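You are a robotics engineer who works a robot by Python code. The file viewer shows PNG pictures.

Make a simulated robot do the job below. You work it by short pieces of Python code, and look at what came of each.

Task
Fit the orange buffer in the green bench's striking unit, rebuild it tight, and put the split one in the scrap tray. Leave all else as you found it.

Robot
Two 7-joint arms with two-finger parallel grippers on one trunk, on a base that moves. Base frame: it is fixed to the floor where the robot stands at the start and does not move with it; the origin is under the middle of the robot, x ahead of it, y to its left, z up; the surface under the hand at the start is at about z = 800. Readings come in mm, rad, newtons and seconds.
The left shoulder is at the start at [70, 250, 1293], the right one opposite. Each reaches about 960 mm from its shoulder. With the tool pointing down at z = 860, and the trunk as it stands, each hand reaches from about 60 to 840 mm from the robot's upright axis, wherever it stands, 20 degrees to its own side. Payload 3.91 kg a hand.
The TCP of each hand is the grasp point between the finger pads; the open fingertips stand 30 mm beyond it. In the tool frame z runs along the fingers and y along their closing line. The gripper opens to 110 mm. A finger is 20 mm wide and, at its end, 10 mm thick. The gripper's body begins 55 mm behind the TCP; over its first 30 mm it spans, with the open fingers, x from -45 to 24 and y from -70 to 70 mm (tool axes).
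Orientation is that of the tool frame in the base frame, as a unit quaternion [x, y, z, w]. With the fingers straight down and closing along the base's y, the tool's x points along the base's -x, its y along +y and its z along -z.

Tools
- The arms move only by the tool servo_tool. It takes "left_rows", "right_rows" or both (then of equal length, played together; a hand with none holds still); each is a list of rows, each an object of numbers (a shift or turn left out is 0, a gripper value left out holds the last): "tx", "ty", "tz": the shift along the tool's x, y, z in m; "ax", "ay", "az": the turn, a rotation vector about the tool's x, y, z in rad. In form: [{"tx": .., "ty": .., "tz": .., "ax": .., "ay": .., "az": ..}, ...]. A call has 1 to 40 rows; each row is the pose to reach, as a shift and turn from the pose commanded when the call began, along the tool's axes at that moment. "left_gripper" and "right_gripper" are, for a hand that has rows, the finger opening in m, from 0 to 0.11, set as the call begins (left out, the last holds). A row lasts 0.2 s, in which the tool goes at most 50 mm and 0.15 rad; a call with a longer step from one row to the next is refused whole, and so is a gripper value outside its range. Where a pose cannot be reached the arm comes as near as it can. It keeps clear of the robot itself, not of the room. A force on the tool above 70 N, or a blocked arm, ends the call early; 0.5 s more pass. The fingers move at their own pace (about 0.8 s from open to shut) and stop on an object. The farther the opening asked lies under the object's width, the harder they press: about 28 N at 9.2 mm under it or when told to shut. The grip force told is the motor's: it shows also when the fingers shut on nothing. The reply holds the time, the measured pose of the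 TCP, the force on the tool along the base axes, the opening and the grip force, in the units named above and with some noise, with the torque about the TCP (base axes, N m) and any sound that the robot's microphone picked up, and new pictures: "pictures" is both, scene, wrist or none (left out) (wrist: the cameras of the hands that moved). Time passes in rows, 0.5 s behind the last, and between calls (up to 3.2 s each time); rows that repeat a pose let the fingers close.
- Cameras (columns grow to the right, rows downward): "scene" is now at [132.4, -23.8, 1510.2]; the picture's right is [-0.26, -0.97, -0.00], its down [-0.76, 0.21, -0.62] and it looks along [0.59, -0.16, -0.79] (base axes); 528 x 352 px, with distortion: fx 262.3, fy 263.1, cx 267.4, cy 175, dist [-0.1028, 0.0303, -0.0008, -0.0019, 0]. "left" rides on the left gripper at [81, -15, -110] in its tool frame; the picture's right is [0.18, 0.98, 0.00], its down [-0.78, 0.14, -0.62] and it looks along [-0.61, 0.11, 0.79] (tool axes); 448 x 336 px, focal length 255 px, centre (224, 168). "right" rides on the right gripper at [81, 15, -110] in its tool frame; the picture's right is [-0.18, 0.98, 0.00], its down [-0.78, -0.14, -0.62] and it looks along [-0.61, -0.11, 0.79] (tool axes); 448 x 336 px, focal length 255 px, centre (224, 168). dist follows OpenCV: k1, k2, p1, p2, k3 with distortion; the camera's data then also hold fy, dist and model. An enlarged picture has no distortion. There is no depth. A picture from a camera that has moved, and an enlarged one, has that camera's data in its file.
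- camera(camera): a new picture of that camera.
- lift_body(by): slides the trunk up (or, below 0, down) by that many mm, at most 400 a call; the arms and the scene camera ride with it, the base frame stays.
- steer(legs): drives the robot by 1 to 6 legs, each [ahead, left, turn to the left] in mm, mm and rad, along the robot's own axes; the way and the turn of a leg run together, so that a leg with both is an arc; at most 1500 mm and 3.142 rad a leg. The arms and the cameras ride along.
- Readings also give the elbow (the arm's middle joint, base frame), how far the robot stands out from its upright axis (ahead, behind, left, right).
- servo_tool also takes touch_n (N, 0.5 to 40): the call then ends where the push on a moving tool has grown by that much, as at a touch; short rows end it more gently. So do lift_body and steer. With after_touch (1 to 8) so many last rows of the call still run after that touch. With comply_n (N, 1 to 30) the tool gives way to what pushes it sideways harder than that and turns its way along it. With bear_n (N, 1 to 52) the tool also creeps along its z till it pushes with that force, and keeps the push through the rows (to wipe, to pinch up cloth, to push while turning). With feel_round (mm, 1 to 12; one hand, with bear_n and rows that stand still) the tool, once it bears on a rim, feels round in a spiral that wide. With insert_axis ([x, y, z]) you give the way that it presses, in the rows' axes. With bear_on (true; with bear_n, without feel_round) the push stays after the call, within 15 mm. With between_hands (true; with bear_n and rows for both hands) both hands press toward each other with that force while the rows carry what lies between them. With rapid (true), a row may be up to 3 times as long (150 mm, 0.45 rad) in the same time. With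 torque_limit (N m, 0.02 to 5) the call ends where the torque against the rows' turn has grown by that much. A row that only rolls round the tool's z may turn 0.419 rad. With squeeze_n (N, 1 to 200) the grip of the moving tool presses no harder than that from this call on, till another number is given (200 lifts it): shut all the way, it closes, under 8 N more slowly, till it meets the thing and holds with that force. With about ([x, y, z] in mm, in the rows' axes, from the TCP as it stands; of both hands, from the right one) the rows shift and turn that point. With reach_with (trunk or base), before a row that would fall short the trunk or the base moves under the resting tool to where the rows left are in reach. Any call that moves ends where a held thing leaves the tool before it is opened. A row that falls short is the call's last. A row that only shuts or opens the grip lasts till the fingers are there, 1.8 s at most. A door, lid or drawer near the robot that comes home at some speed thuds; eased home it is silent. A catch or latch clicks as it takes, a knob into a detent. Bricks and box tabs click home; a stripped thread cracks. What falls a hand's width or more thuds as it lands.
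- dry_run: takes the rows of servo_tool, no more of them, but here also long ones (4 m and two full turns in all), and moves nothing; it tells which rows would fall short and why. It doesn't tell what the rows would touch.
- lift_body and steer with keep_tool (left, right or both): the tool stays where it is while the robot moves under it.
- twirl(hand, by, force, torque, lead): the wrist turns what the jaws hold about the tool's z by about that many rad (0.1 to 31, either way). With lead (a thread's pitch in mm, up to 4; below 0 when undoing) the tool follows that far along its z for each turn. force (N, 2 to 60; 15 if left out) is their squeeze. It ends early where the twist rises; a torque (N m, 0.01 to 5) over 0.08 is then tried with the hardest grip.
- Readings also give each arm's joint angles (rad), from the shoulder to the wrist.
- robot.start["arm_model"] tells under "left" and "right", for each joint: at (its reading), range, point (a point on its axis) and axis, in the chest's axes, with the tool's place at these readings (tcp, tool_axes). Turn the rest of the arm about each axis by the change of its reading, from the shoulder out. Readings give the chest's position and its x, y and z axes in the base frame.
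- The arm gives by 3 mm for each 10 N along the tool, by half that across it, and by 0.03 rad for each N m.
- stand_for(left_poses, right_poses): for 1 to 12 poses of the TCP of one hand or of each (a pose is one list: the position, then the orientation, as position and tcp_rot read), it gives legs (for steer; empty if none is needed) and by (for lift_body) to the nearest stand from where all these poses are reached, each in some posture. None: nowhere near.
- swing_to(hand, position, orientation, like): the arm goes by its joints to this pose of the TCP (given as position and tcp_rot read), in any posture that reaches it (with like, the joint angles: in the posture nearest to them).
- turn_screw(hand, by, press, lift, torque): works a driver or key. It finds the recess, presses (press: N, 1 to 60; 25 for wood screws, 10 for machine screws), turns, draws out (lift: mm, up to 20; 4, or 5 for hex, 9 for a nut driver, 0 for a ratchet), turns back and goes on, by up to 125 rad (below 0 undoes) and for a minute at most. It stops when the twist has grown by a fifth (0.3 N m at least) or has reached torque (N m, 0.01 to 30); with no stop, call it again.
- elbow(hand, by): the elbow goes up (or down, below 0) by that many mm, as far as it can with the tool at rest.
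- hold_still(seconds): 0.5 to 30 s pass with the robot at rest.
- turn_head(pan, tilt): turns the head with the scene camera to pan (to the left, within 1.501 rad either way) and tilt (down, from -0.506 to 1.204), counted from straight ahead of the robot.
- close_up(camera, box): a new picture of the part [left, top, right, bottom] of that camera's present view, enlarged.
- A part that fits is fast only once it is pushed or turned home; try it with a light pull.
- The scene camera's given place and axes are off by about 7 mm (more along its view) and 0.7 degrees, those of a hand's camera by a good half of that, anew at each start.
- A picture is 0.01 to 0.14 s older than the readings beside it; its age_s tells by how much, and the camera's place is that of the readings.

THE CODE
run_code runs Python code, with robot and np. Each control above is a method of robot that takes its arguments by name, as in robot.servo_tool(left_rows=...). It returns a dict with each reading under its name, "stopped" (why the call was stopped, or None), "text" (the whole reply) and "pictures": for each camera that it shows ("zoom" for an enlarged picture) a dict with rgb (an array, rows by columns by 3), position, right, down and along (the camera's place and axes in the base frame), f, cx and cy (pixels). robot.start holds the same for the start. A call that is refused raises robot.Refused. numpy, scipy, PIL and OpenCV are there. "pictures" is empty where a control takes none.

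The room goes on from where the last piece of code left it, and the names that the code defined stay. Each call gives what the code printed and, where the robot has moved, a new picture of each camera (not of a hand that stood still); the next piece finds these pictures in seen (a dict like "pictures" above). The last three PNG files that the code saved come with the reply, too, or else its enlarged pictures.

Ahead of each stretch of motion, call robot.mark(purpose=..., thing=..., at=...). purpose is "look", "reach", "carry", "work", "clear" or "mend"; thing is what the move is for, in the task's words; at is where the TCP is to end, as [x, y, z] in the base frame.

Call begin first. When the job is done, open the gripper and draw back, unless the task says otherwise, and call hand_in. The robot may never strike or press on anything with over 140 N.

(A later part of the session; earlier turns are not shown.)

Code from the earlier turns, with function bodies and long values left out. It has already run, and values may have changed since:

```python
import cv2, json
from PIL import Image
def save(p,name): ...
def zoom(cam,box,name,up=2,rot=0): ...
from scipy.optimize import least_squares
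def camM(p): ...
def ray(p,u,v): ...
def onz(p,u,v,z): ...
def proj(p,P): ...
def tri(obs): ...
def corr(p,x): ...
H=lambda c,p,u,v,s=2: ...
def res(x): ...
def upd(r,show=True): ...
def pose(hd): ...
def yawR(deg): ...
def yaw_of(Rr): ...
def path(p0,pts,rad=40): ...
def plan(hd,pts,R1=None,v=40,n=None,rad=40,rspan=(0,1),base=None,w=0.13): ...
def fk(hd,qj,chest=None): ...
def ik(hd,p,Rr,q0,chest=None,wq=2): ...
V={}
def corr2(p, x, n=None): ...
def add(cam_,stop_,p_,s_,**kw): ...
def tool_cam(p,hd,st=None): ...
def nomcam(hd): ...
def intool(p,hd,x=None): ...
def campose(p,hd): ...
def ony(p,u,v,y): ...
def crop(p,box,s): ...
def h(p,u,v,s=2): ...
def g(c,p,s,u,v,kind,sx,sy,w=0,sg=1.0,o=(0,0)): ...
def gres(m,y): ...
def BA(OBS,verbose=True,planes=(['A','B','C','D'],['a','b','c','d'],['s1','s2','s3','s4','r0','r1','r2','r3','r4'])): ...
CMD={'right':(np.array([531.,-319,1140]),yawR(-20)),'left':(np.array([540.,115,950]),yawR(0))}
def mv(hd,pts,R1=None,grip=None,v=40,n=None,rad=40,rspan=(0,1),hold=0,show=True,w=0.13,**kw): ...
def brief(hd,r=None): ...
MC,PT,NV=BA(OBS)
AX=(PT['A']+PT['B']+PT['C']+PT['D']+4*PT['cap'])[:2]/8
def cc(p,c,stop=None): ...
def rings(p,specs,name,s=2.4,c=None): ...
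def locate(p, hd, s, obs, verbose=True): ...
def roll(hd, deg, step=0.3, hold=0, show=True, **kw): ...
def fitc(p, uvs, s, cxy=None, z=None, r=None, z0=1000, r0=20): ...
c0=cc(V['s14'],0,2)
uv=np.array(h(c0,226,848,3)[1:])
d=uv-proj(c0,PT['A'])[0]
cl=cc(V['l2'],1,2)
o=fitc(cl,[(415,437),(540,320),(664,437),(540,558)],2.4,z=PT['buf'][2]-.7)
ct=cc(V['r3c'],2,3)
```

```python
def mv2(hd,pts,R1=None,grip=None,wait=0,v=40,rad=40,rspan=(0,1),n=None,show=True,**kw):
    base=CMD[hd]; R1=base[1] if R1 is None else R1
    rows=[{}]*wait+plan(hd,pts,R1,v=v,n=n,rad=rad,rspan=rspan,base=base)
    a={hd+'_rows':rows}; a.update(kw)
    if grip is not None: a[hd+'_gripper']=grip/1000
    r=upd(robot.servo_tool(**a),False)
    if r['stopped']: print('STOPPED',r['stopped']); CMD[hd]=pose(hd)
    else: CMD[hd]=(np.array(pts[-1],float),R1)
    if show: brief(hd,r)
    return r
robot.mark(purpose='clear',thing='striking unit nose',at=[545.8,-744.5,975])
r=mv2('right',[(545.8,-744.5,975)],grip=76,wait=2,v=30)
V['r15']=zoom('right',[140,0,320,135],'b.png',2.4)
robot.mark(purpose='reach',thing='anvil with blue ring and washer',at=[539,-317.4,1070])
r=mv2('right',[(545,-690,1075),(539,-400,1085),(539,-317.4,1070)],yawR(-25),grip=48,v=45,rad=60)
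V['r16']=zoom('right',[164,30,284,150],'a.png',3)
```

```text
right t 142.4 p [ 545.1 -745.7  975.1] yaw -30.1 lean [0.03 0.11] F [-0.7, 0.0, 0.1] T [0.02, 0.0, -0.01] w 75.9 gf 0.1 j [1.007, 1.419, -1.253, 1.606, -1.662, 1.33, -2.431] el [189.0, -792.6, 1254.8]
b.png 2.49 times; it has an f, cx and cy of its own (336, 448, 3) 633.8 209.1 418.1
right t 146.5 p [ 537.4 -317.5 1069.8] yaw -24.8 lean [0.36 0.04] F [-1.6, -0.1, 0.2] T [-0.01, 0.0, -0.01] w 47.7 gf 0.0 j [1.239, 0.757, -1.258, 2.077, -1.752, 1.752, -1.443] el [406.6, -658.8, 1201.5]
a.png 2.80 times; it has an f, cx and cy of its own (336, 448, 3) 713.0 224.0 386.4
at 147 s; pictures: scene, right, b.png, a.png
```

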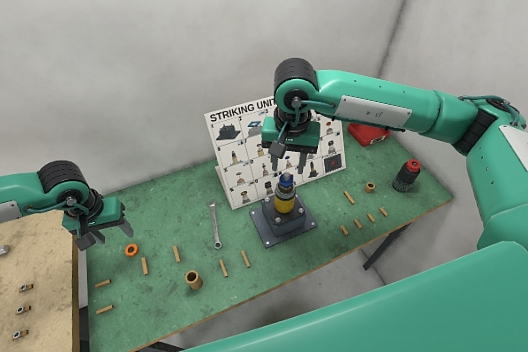

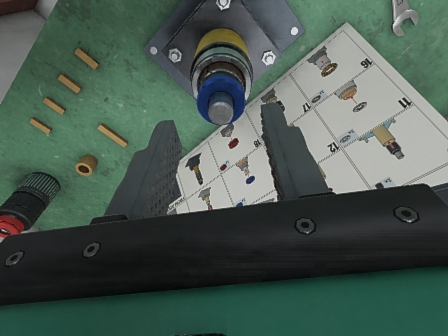

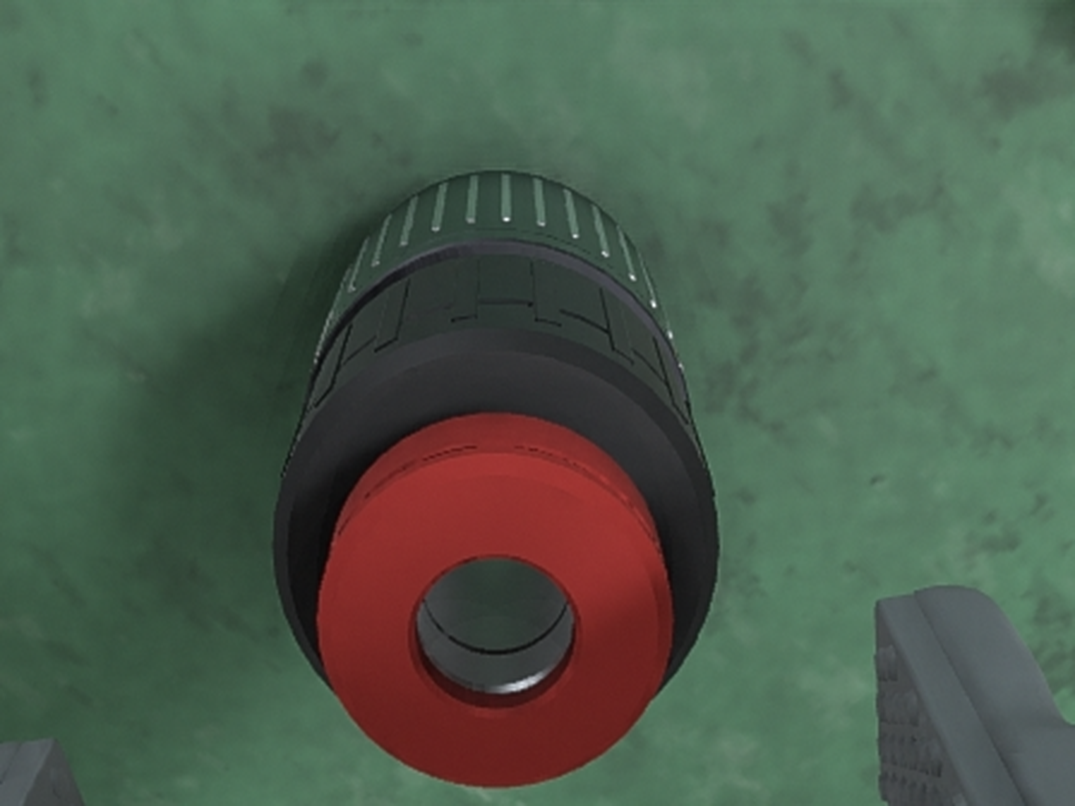

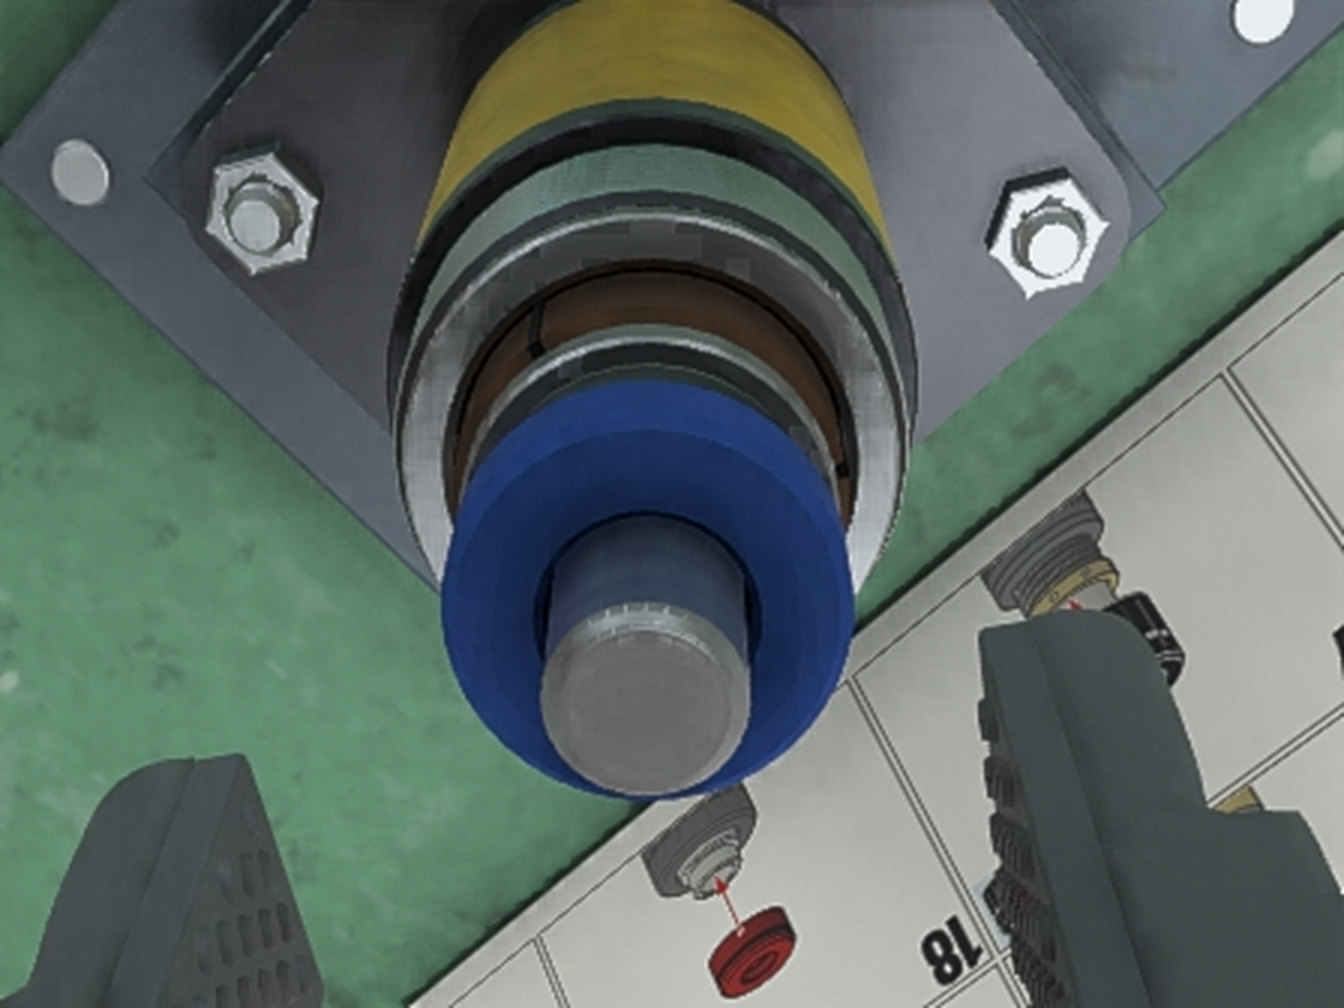

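```python
p_,R_,q=locate(V['r16'],'right',3,dict(C=(255,227),A=(1052,251),c=(80,173),a=(1262,14)))
for nm_,uvs,z0,r0 in [('anvil edge',[(542,690),(575,625),(645,603),(715,625),(750,695)],1027,8),
 ('blue top',[(441,600),(475,720),(560,783),(740,783),(820,722),(855,610)],1010,17),
 ('blue bot',[(462,515),(530,422),(655,379),(780,428),(838,515)],1003,17),
 ('washer top',[(474,470),(540,375),(655,338),(770,378),(828,465)],992,17),
 ('washer bot',[(478,430),(540,358),(655,322),(770,362),(822,432)],989,17),
 ('rim inner',[(445,450),(500,318),(655,258),(800,320),(857,455)],978,19),
 ('rim outer',[(400,445),(480,268),(655,204),(820,275),(903,440)],978,24),
 ('shoulder',[(388,370),(470,188),(655,117),(835,195),(916,365)],958,27)]:
    print(nm_,fitc(q,uvs,3,AX,z0=z0,r0=r0))
def rings(p,specs,name,s=2.4,c=None):
    im=cv2.resize(np.ascontiguousarray(p['rgb']).astype(np.uint8),None,fx=s,fy=s,interpolation=cv2.INTER_LANCZOS4)
    t=np.linspace(0,2*np.pi,72,endpoint=False); cols=[(0,255,255),(255,255,0),(255,0,255),(255,255,255),(255,60,60),(0,255,0)]
    for i,sp in enumerate(specs):
        z,r_=sp[:2]; c_=sp[2] if len(sp)>2 else (AX if c is None else c)
        uv=proj(p,np.c_[c_[0]+r_*np.cos(t),c_[1]+r_*np.sin(t),np.full(72,z)])*s-.5
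        for u,v in uv: cv2.circle(im,(int(round(u)),int(round(v))),1,cols[i%6],-1)
    Image.fromarray(im).save(name)
rings(q,[(1027.5,8),(1011.5,17),(1005,17),(993,17),(990,17),(979,19)],'a.png',3)
V['s16']=zoom('scene',[264,158,308,200],'b.png',3)
```

```text
TCP [ 537.88 -317.5  1070.37] lean [0.2  0.01] cost 7.6 vs cmd [-1.12 -0.1   0.37]
anvil edge (array([ 539.17, -317.43, 1025.38,    7.96]), 0.32)
blue top (array([ 539.17, -317.43, 1010.43,   16.97]), 0.59)
blue bot (array([ 539.17, -317.43, 1001.95,   16.57]), 0.83)
washer top (array([ 539.17, -317.43,  990.31,   16.39]), 0.92)
washer bot (array([ 539.17, -317.43,  987.83,   16.93]), 0.56)
rim inner (array([ 539.17, -317.43,  977.23,   19.39]), 0.36)
rim outer (array([ 539.17, -317.43,  976.97,   23.62]), 0.58)
shoulder (array([ 539.17, -317.43,  958.08,   26.66]), 0.3)
b.png 8.43 times; it has an f, cx and cy of its own (354, 528, 3) 2210.7 106.3 143.3
at 147 s; pictures: a.png, b.png
```

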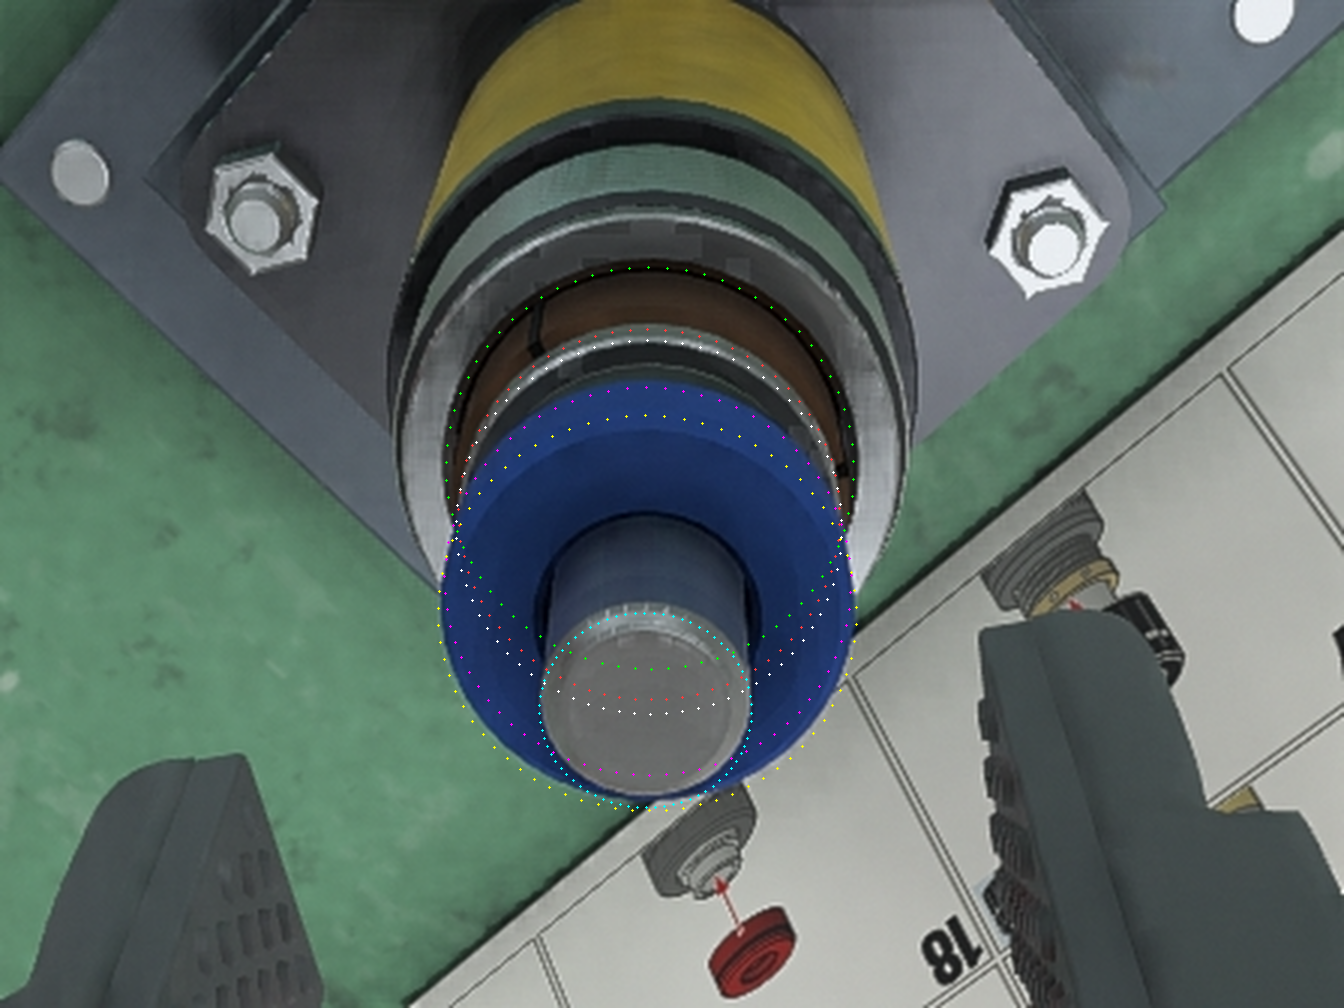

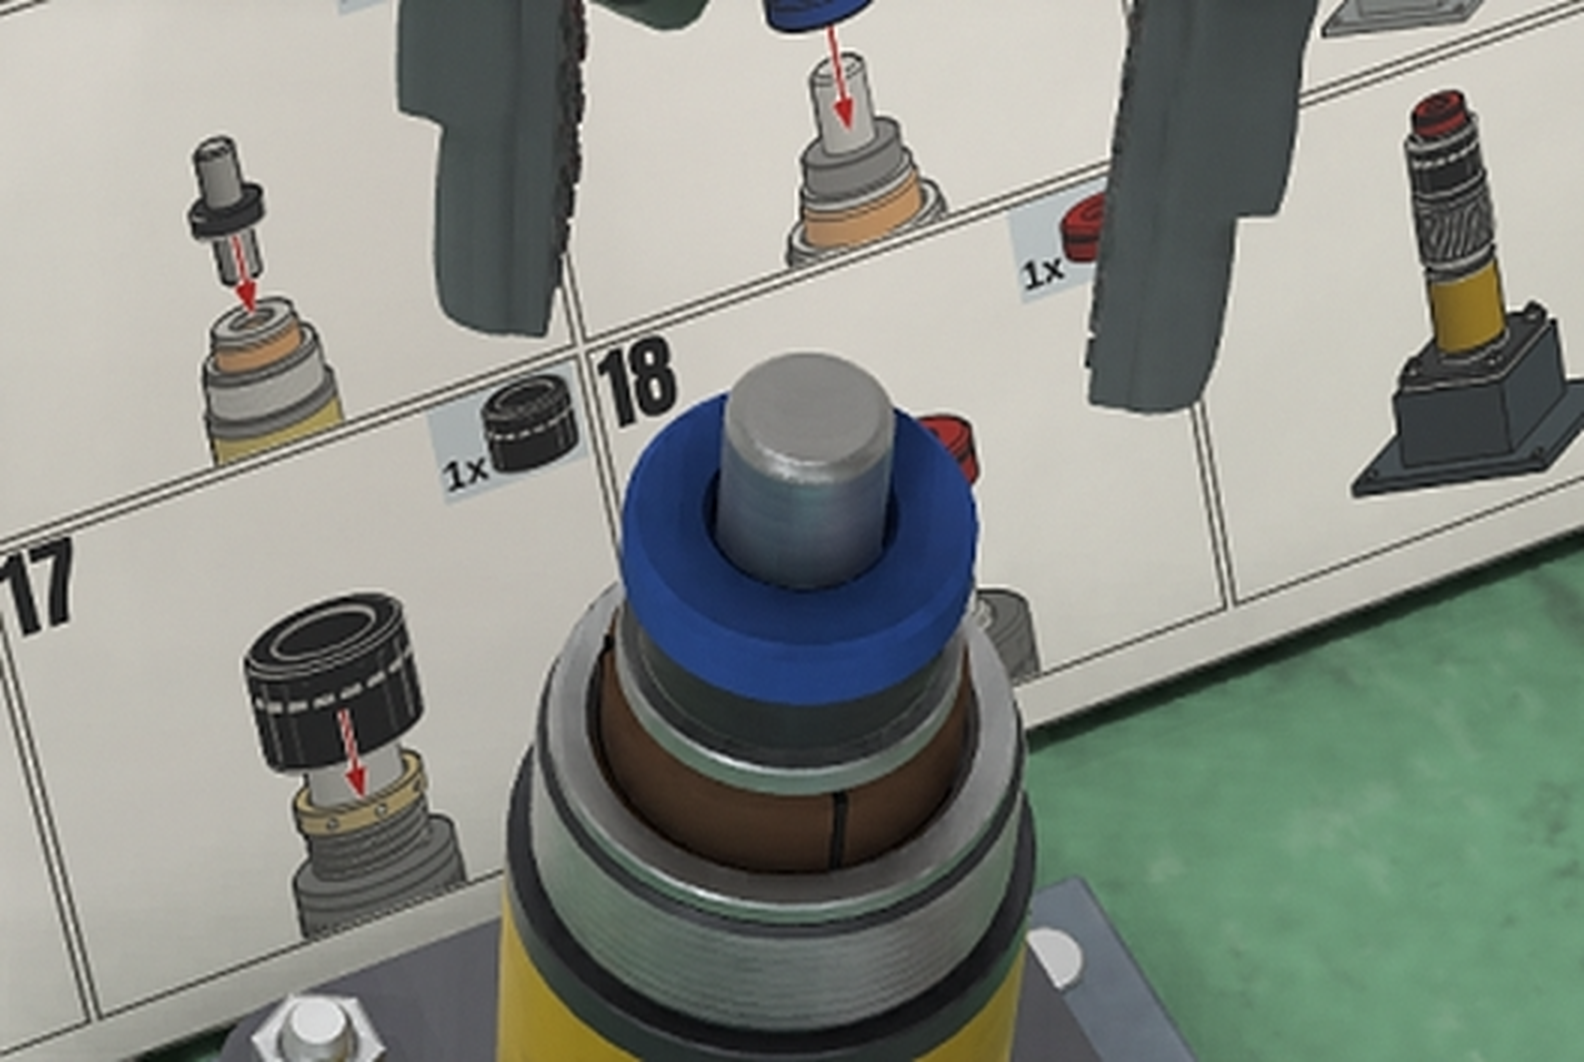

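```python
CMD['right']=(np.array([538.0,-317.5,1070.3]),yawR(-25))
robot.mark(purpose='reach',thing='anvil with blue ring and washer',at=[539.2,-317.4,1013.3])
r=mv2('right',[(539.2,-317.4,1050),(539.2,-317.4,1013.3)],grip=41,v=14,rad=5)
V['r17']=zoom('right',[164,70,284,190],'a.png',3)
V['s17']=zoom('scene',[266,174,306,204],'b.png',3)
V['r17w']=robot.close_up(camera='right',box=[130,0,320,142])['pictures']['zoom']; Image.fromarray(V['r17w']['rgb']).resize((1075,806),Image.LANCZOS).save('c.png')
```

```text
right t 148.0 p [ 539.1 -318.3 1012.7] yaw -24.8 lean [ 0.22 -0.05] F [-1.2, -0.2, 0.6] T [0.01, 0.02, -0.03] w 40.2 gf 0.2 j [1.155, 0.757, -1.314, 2.046, -1.859, 1.672, -1.473] el [396.9, -659.7, 1173.0]
a.png 2.80 times; it has an f, cx and cy of its own (336, 448, 3) 713.0 224.0 274.4
b.png 11.80 times; it has an f, cx and cy of its own (354, 528, 3) 3096.3 43.2 11.5
at 148 s; pictures: scene, right, a.png, b.png, c.png
```

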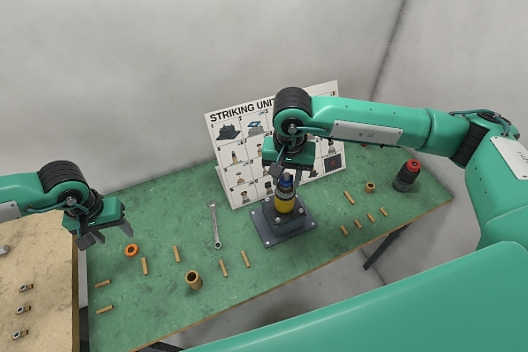

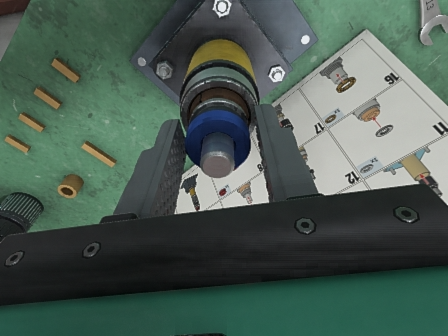

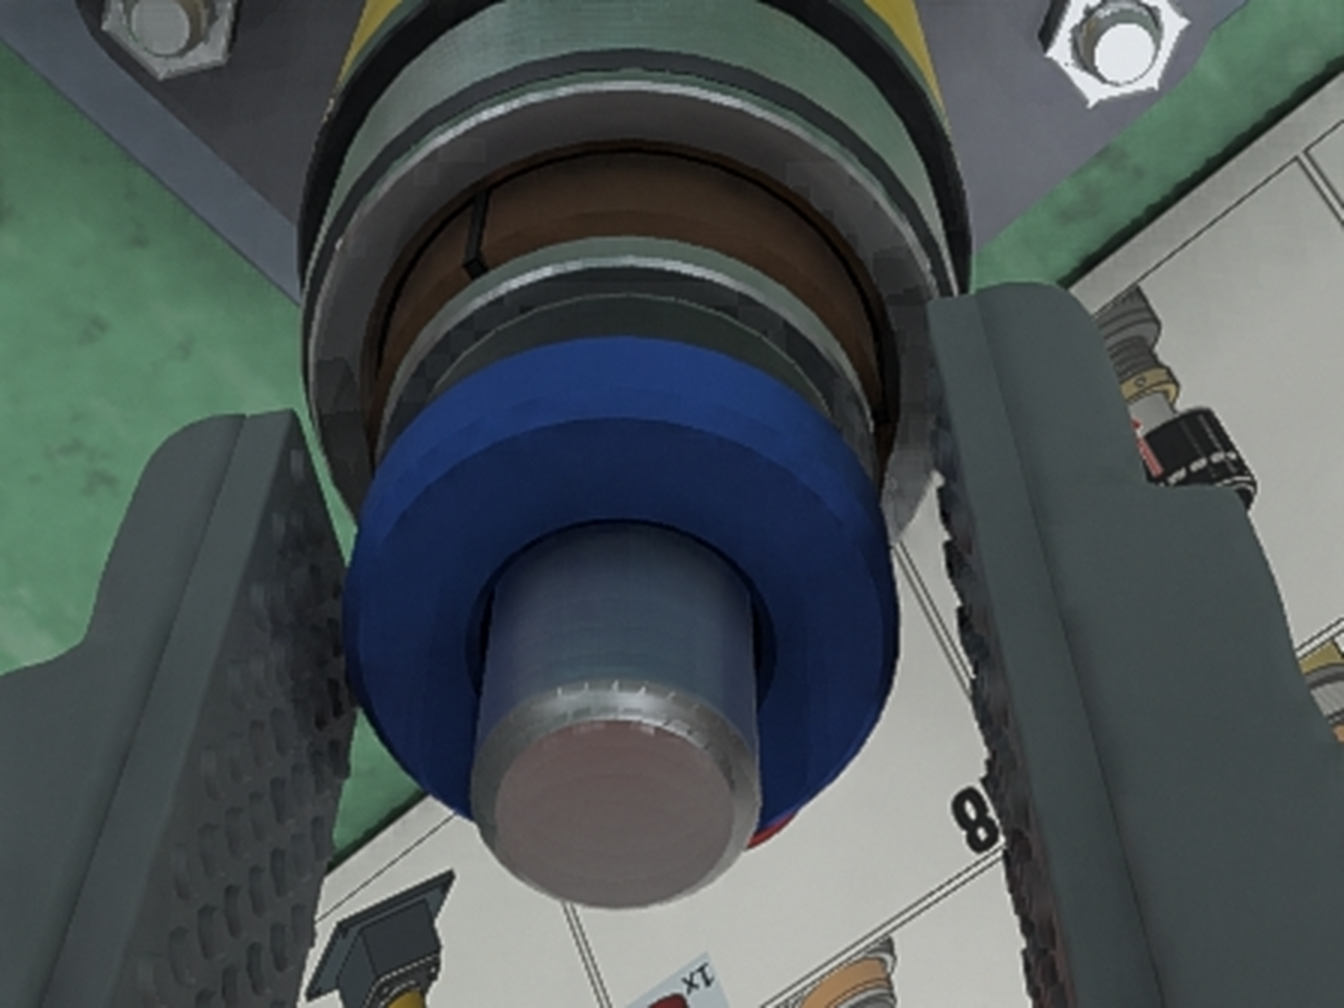

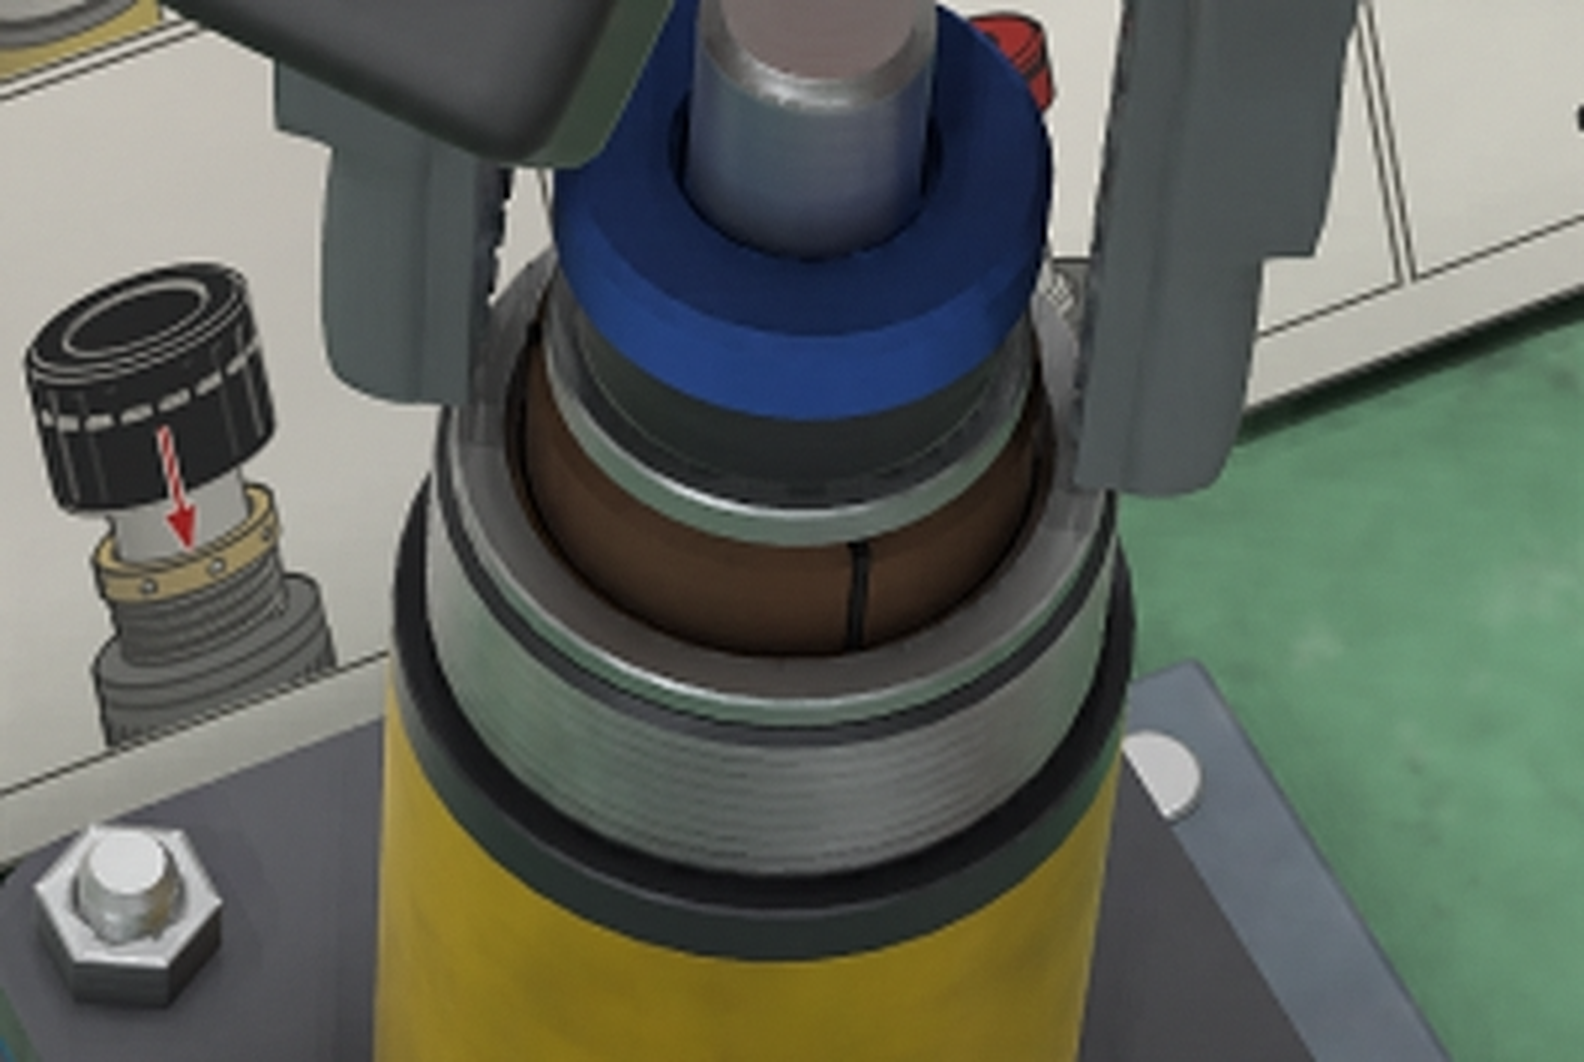

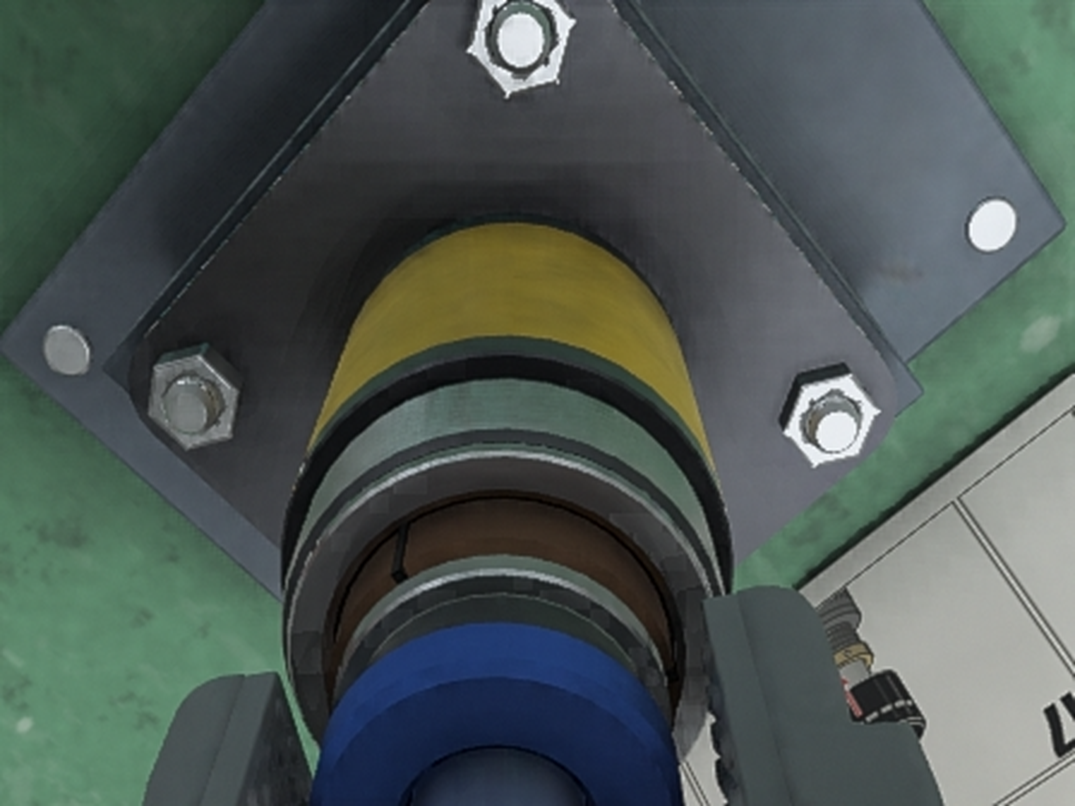

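```python
p_,R_,q=locate(V['r17w'],'right',2.4,dict(C=(186,411),A=(836,431),B=(519,40),c=(67,349),a=(992,225)))
def same(q,z): 
    o=dict(z); o.update({k:q[k] for k in('position','right','down','along')}); return o
q2=same(q,V['r17'])
print('washer bot',fitc(q2,[(400,370),(480,283),(630,236),(780,283),(860,385)],3,AX,z0=989,r=17))
print('anvil flat',fitc(q2,[(496,812),(616,720),(735,812),(616,905)],3,z=1027.3))
c0=cc(V['s17'],0,2); uv=np.array(h(c0,130,862,3)[1:]); d=uv-proj(c0,PT['A'])[0]; print('shift',d); c0['cx']+=d[0]; c0['cy']+=d[1]
print('washer bot (scene)',fitc(c0,[(548,375),(620,482),(700,528),(800,546),(920,518),(1010,430)],3,AX,r=17,z0=989))
for sy,(u,v) in((1,(466,406)),(-1,(1076,484))):
    P=p_+R_.apply([9.6,sy*20.8,24.5]); o,d=ray(*h(c0,u,v,3)); t=((P-o)[:2]@d[:2])/(d[:2]@d[:2]); print(P,o+t*d)
```

```text
TCP [ 539.97 -317.34 1013.75] lean [ 0.13 -0.11] cost 8.9 vs cmd [0.77 0.06 0.45]
washer bot (array([ 539.17, -317.43,  989.16,   17.  ]), 1.35)
anvil flat (array([ 539.2 , -317.13, 1027.3 ,    6.42]), 0.38)
shift [-1.31  1.17]
washer bot (scene) (array([ 539.17, -317.43,  989.05,   17.  ]), 0.61)
[ 540.05 -294.48  989.2 ] [ 540.11 -294.33  989.28]
[ 522.57 -332.23  989.24] [ 522.23 -332.93  989.23]
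at 148 s; pictures: none, as the robot has not moved
```

```python
CMD['right']=(p_.copy(),CMD['right'][1])
rows=plan('right',[(539.3,-317.4,1013.2)],n=2,base=CMD['right'])
r=upd(robot.servo_tool(right_rows=rows+[rows[-1]]*3,right_gripper=0.0),False); brief('right'); CMD['right']=(np.array([539.3,-317.4,1013.2]),CMD['right'][1])
V['r18']=zoom('right',[164,70,284,190],'c.png',3)
robot.mark(purpose='carry',thing='anvil with blue ring and washer',at=[563.2,-626,860])
r=mv('right',[(539.3,-317.4,1023)],n=4,hold=1)
V['r19']=zoom('right',[164,70,284,190],'a.png',3)
V['s19']=zoom('scene',[266,174,306,204],'b.png',3)
```

```text
right t 149.4 p [ 538.9 -318.7 1013.2] yaw -24.8 lean [0.19 0.31] F [0.4, 0.6, 0.4] T [0.0, 0.02, 0.02] w 33.2 gf 28.5 j [1.154, 0.763, -1.312, 2.049, -1.857, 1.665, -1.477] el [393.9, -660.0, 1174.6]
   > left_mean force: [0.0, 0.04, 0.18]
   > right_mean force: [0.03, 0.22, 0.42]
c.png 2.80 times; it has an f, cx and cy of its own (336, 448, 3) 713.0 224.0 274.4
right t 150.5 p [ 539.4 -318.5 1023. ] yaw -24.8 lean [0.21 0.42] F [0.3, 0.2, -1.8] T [-0.02, -0.04, -0.01] w 33.2 gf 28.1 j [1.168, 0.764, -1.302, 2.056, -1.84, 1.677, -1.471] el [394.5, -663.2, 1178.6]
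a.png 2.80 times; it has an f, cx and cy of its own (336, 448, 3) 713.0 224.0 274.4
b.png 11.80 times; it has an f, cx and cy of its own (354, 528, 3) 3096.3 43.2 11.5
at 151 s; pictures: scene, right, c.png, a.png, b.png
```

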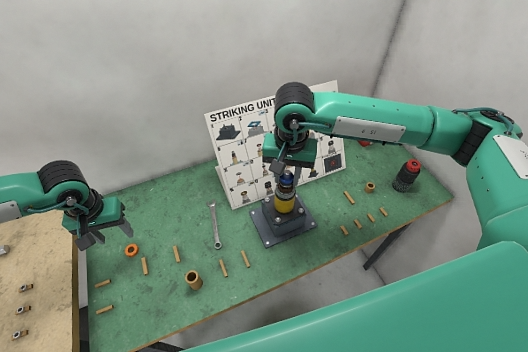

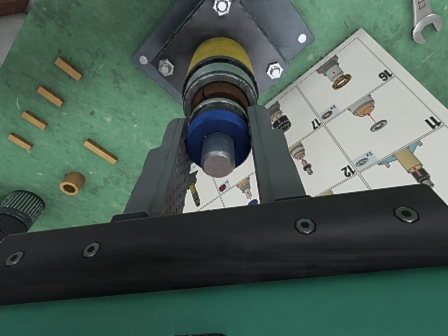

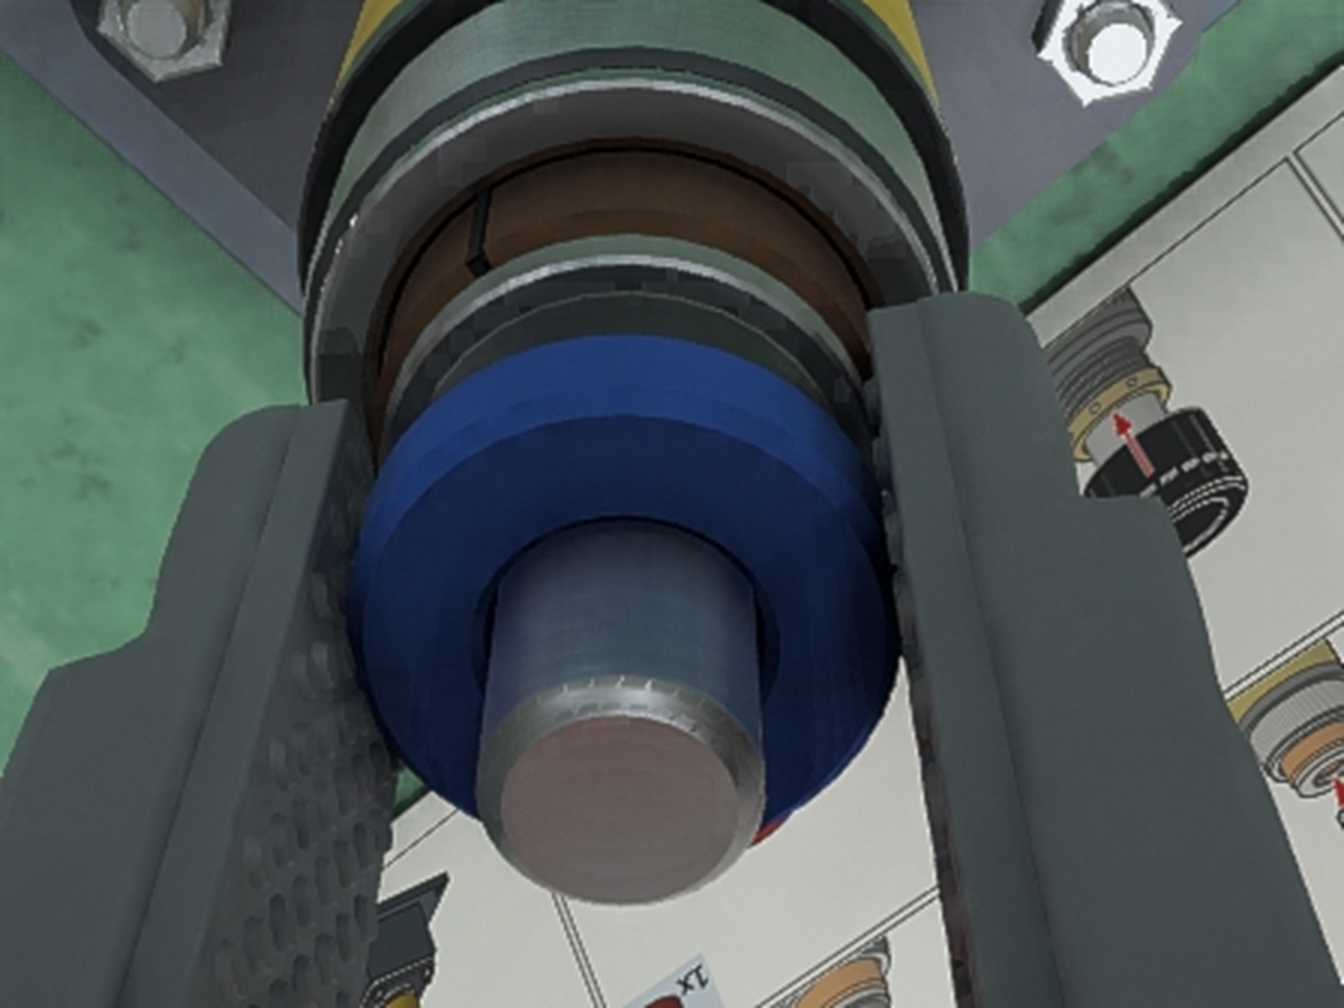

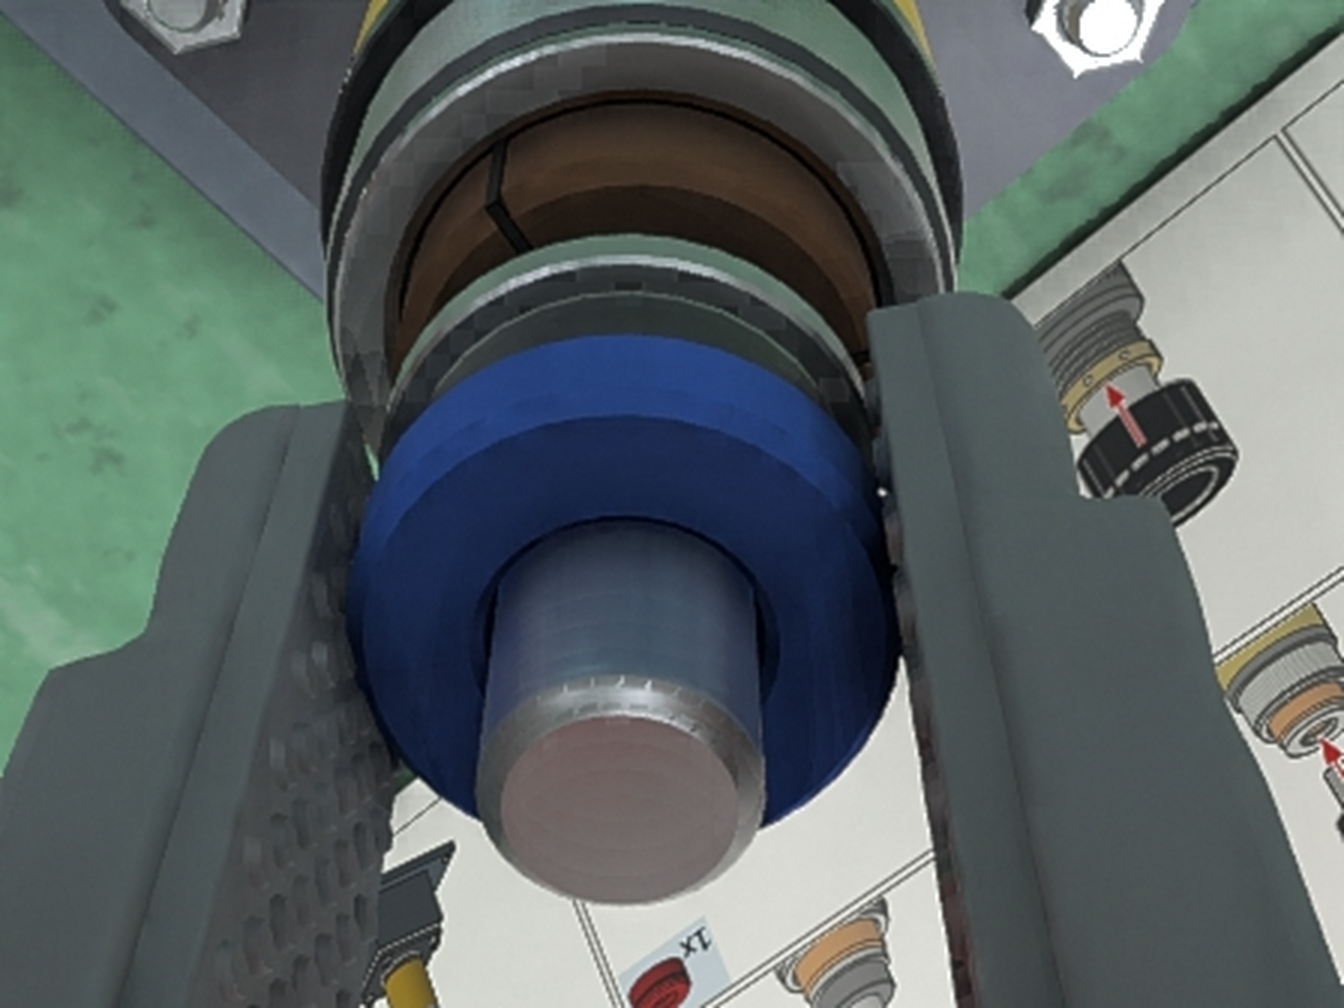

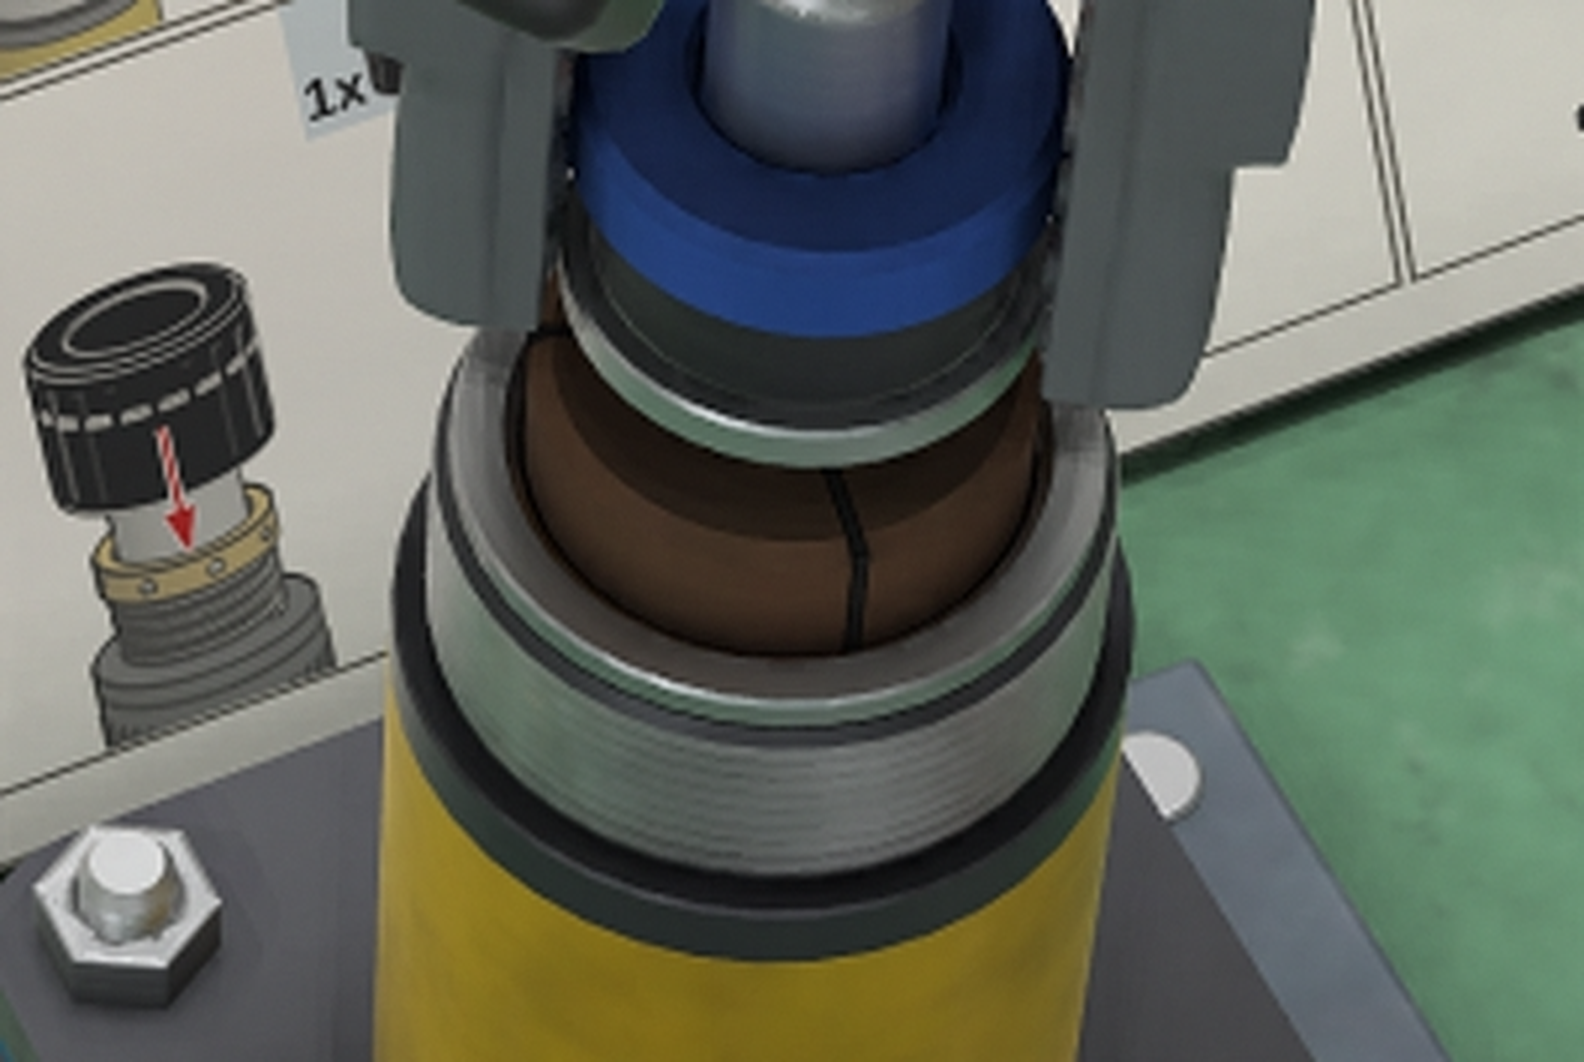

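```python
r=mv('right',[(539.3,-317.4,1085),(555,-500,1060),(563.2,-626,985),(563.2,-626,918)],v=30,rad=[25,80,40])
V['r20']=zoom('right',[164,60,284,180],'a.png',3)
V['s20']=zoom('scene',[345,160,395,200],'b.png',3)
V['r20w']=robot.close_up(camera='right',box=[0,0,448,220])['pictures']['zoom']
```

```text
right t 155.7 p [ 564.3 -624.3  916.9] yaw -24.7 lean [0.36 0.04] F [0.0, 0.0, -2.1] T [-0.02, 0.01, 0.0] w 33.2 gf 27.9 j [0.963, 1.253, -1.307, 1.73, -1.812, 1.283, -2.222] el [235.0, -775.5, 1216.8]
a.png 2.80 times; it has an f, cx and cy of its own (336, 448, 3) 713.0 224.0 302.4
b.png 8.65 times; it has an f, cx and cy of its own (354, 528, 3) 2268.3 -642.6 132.3
at 156 s; pictures: scene, right, a.png, b.png
```

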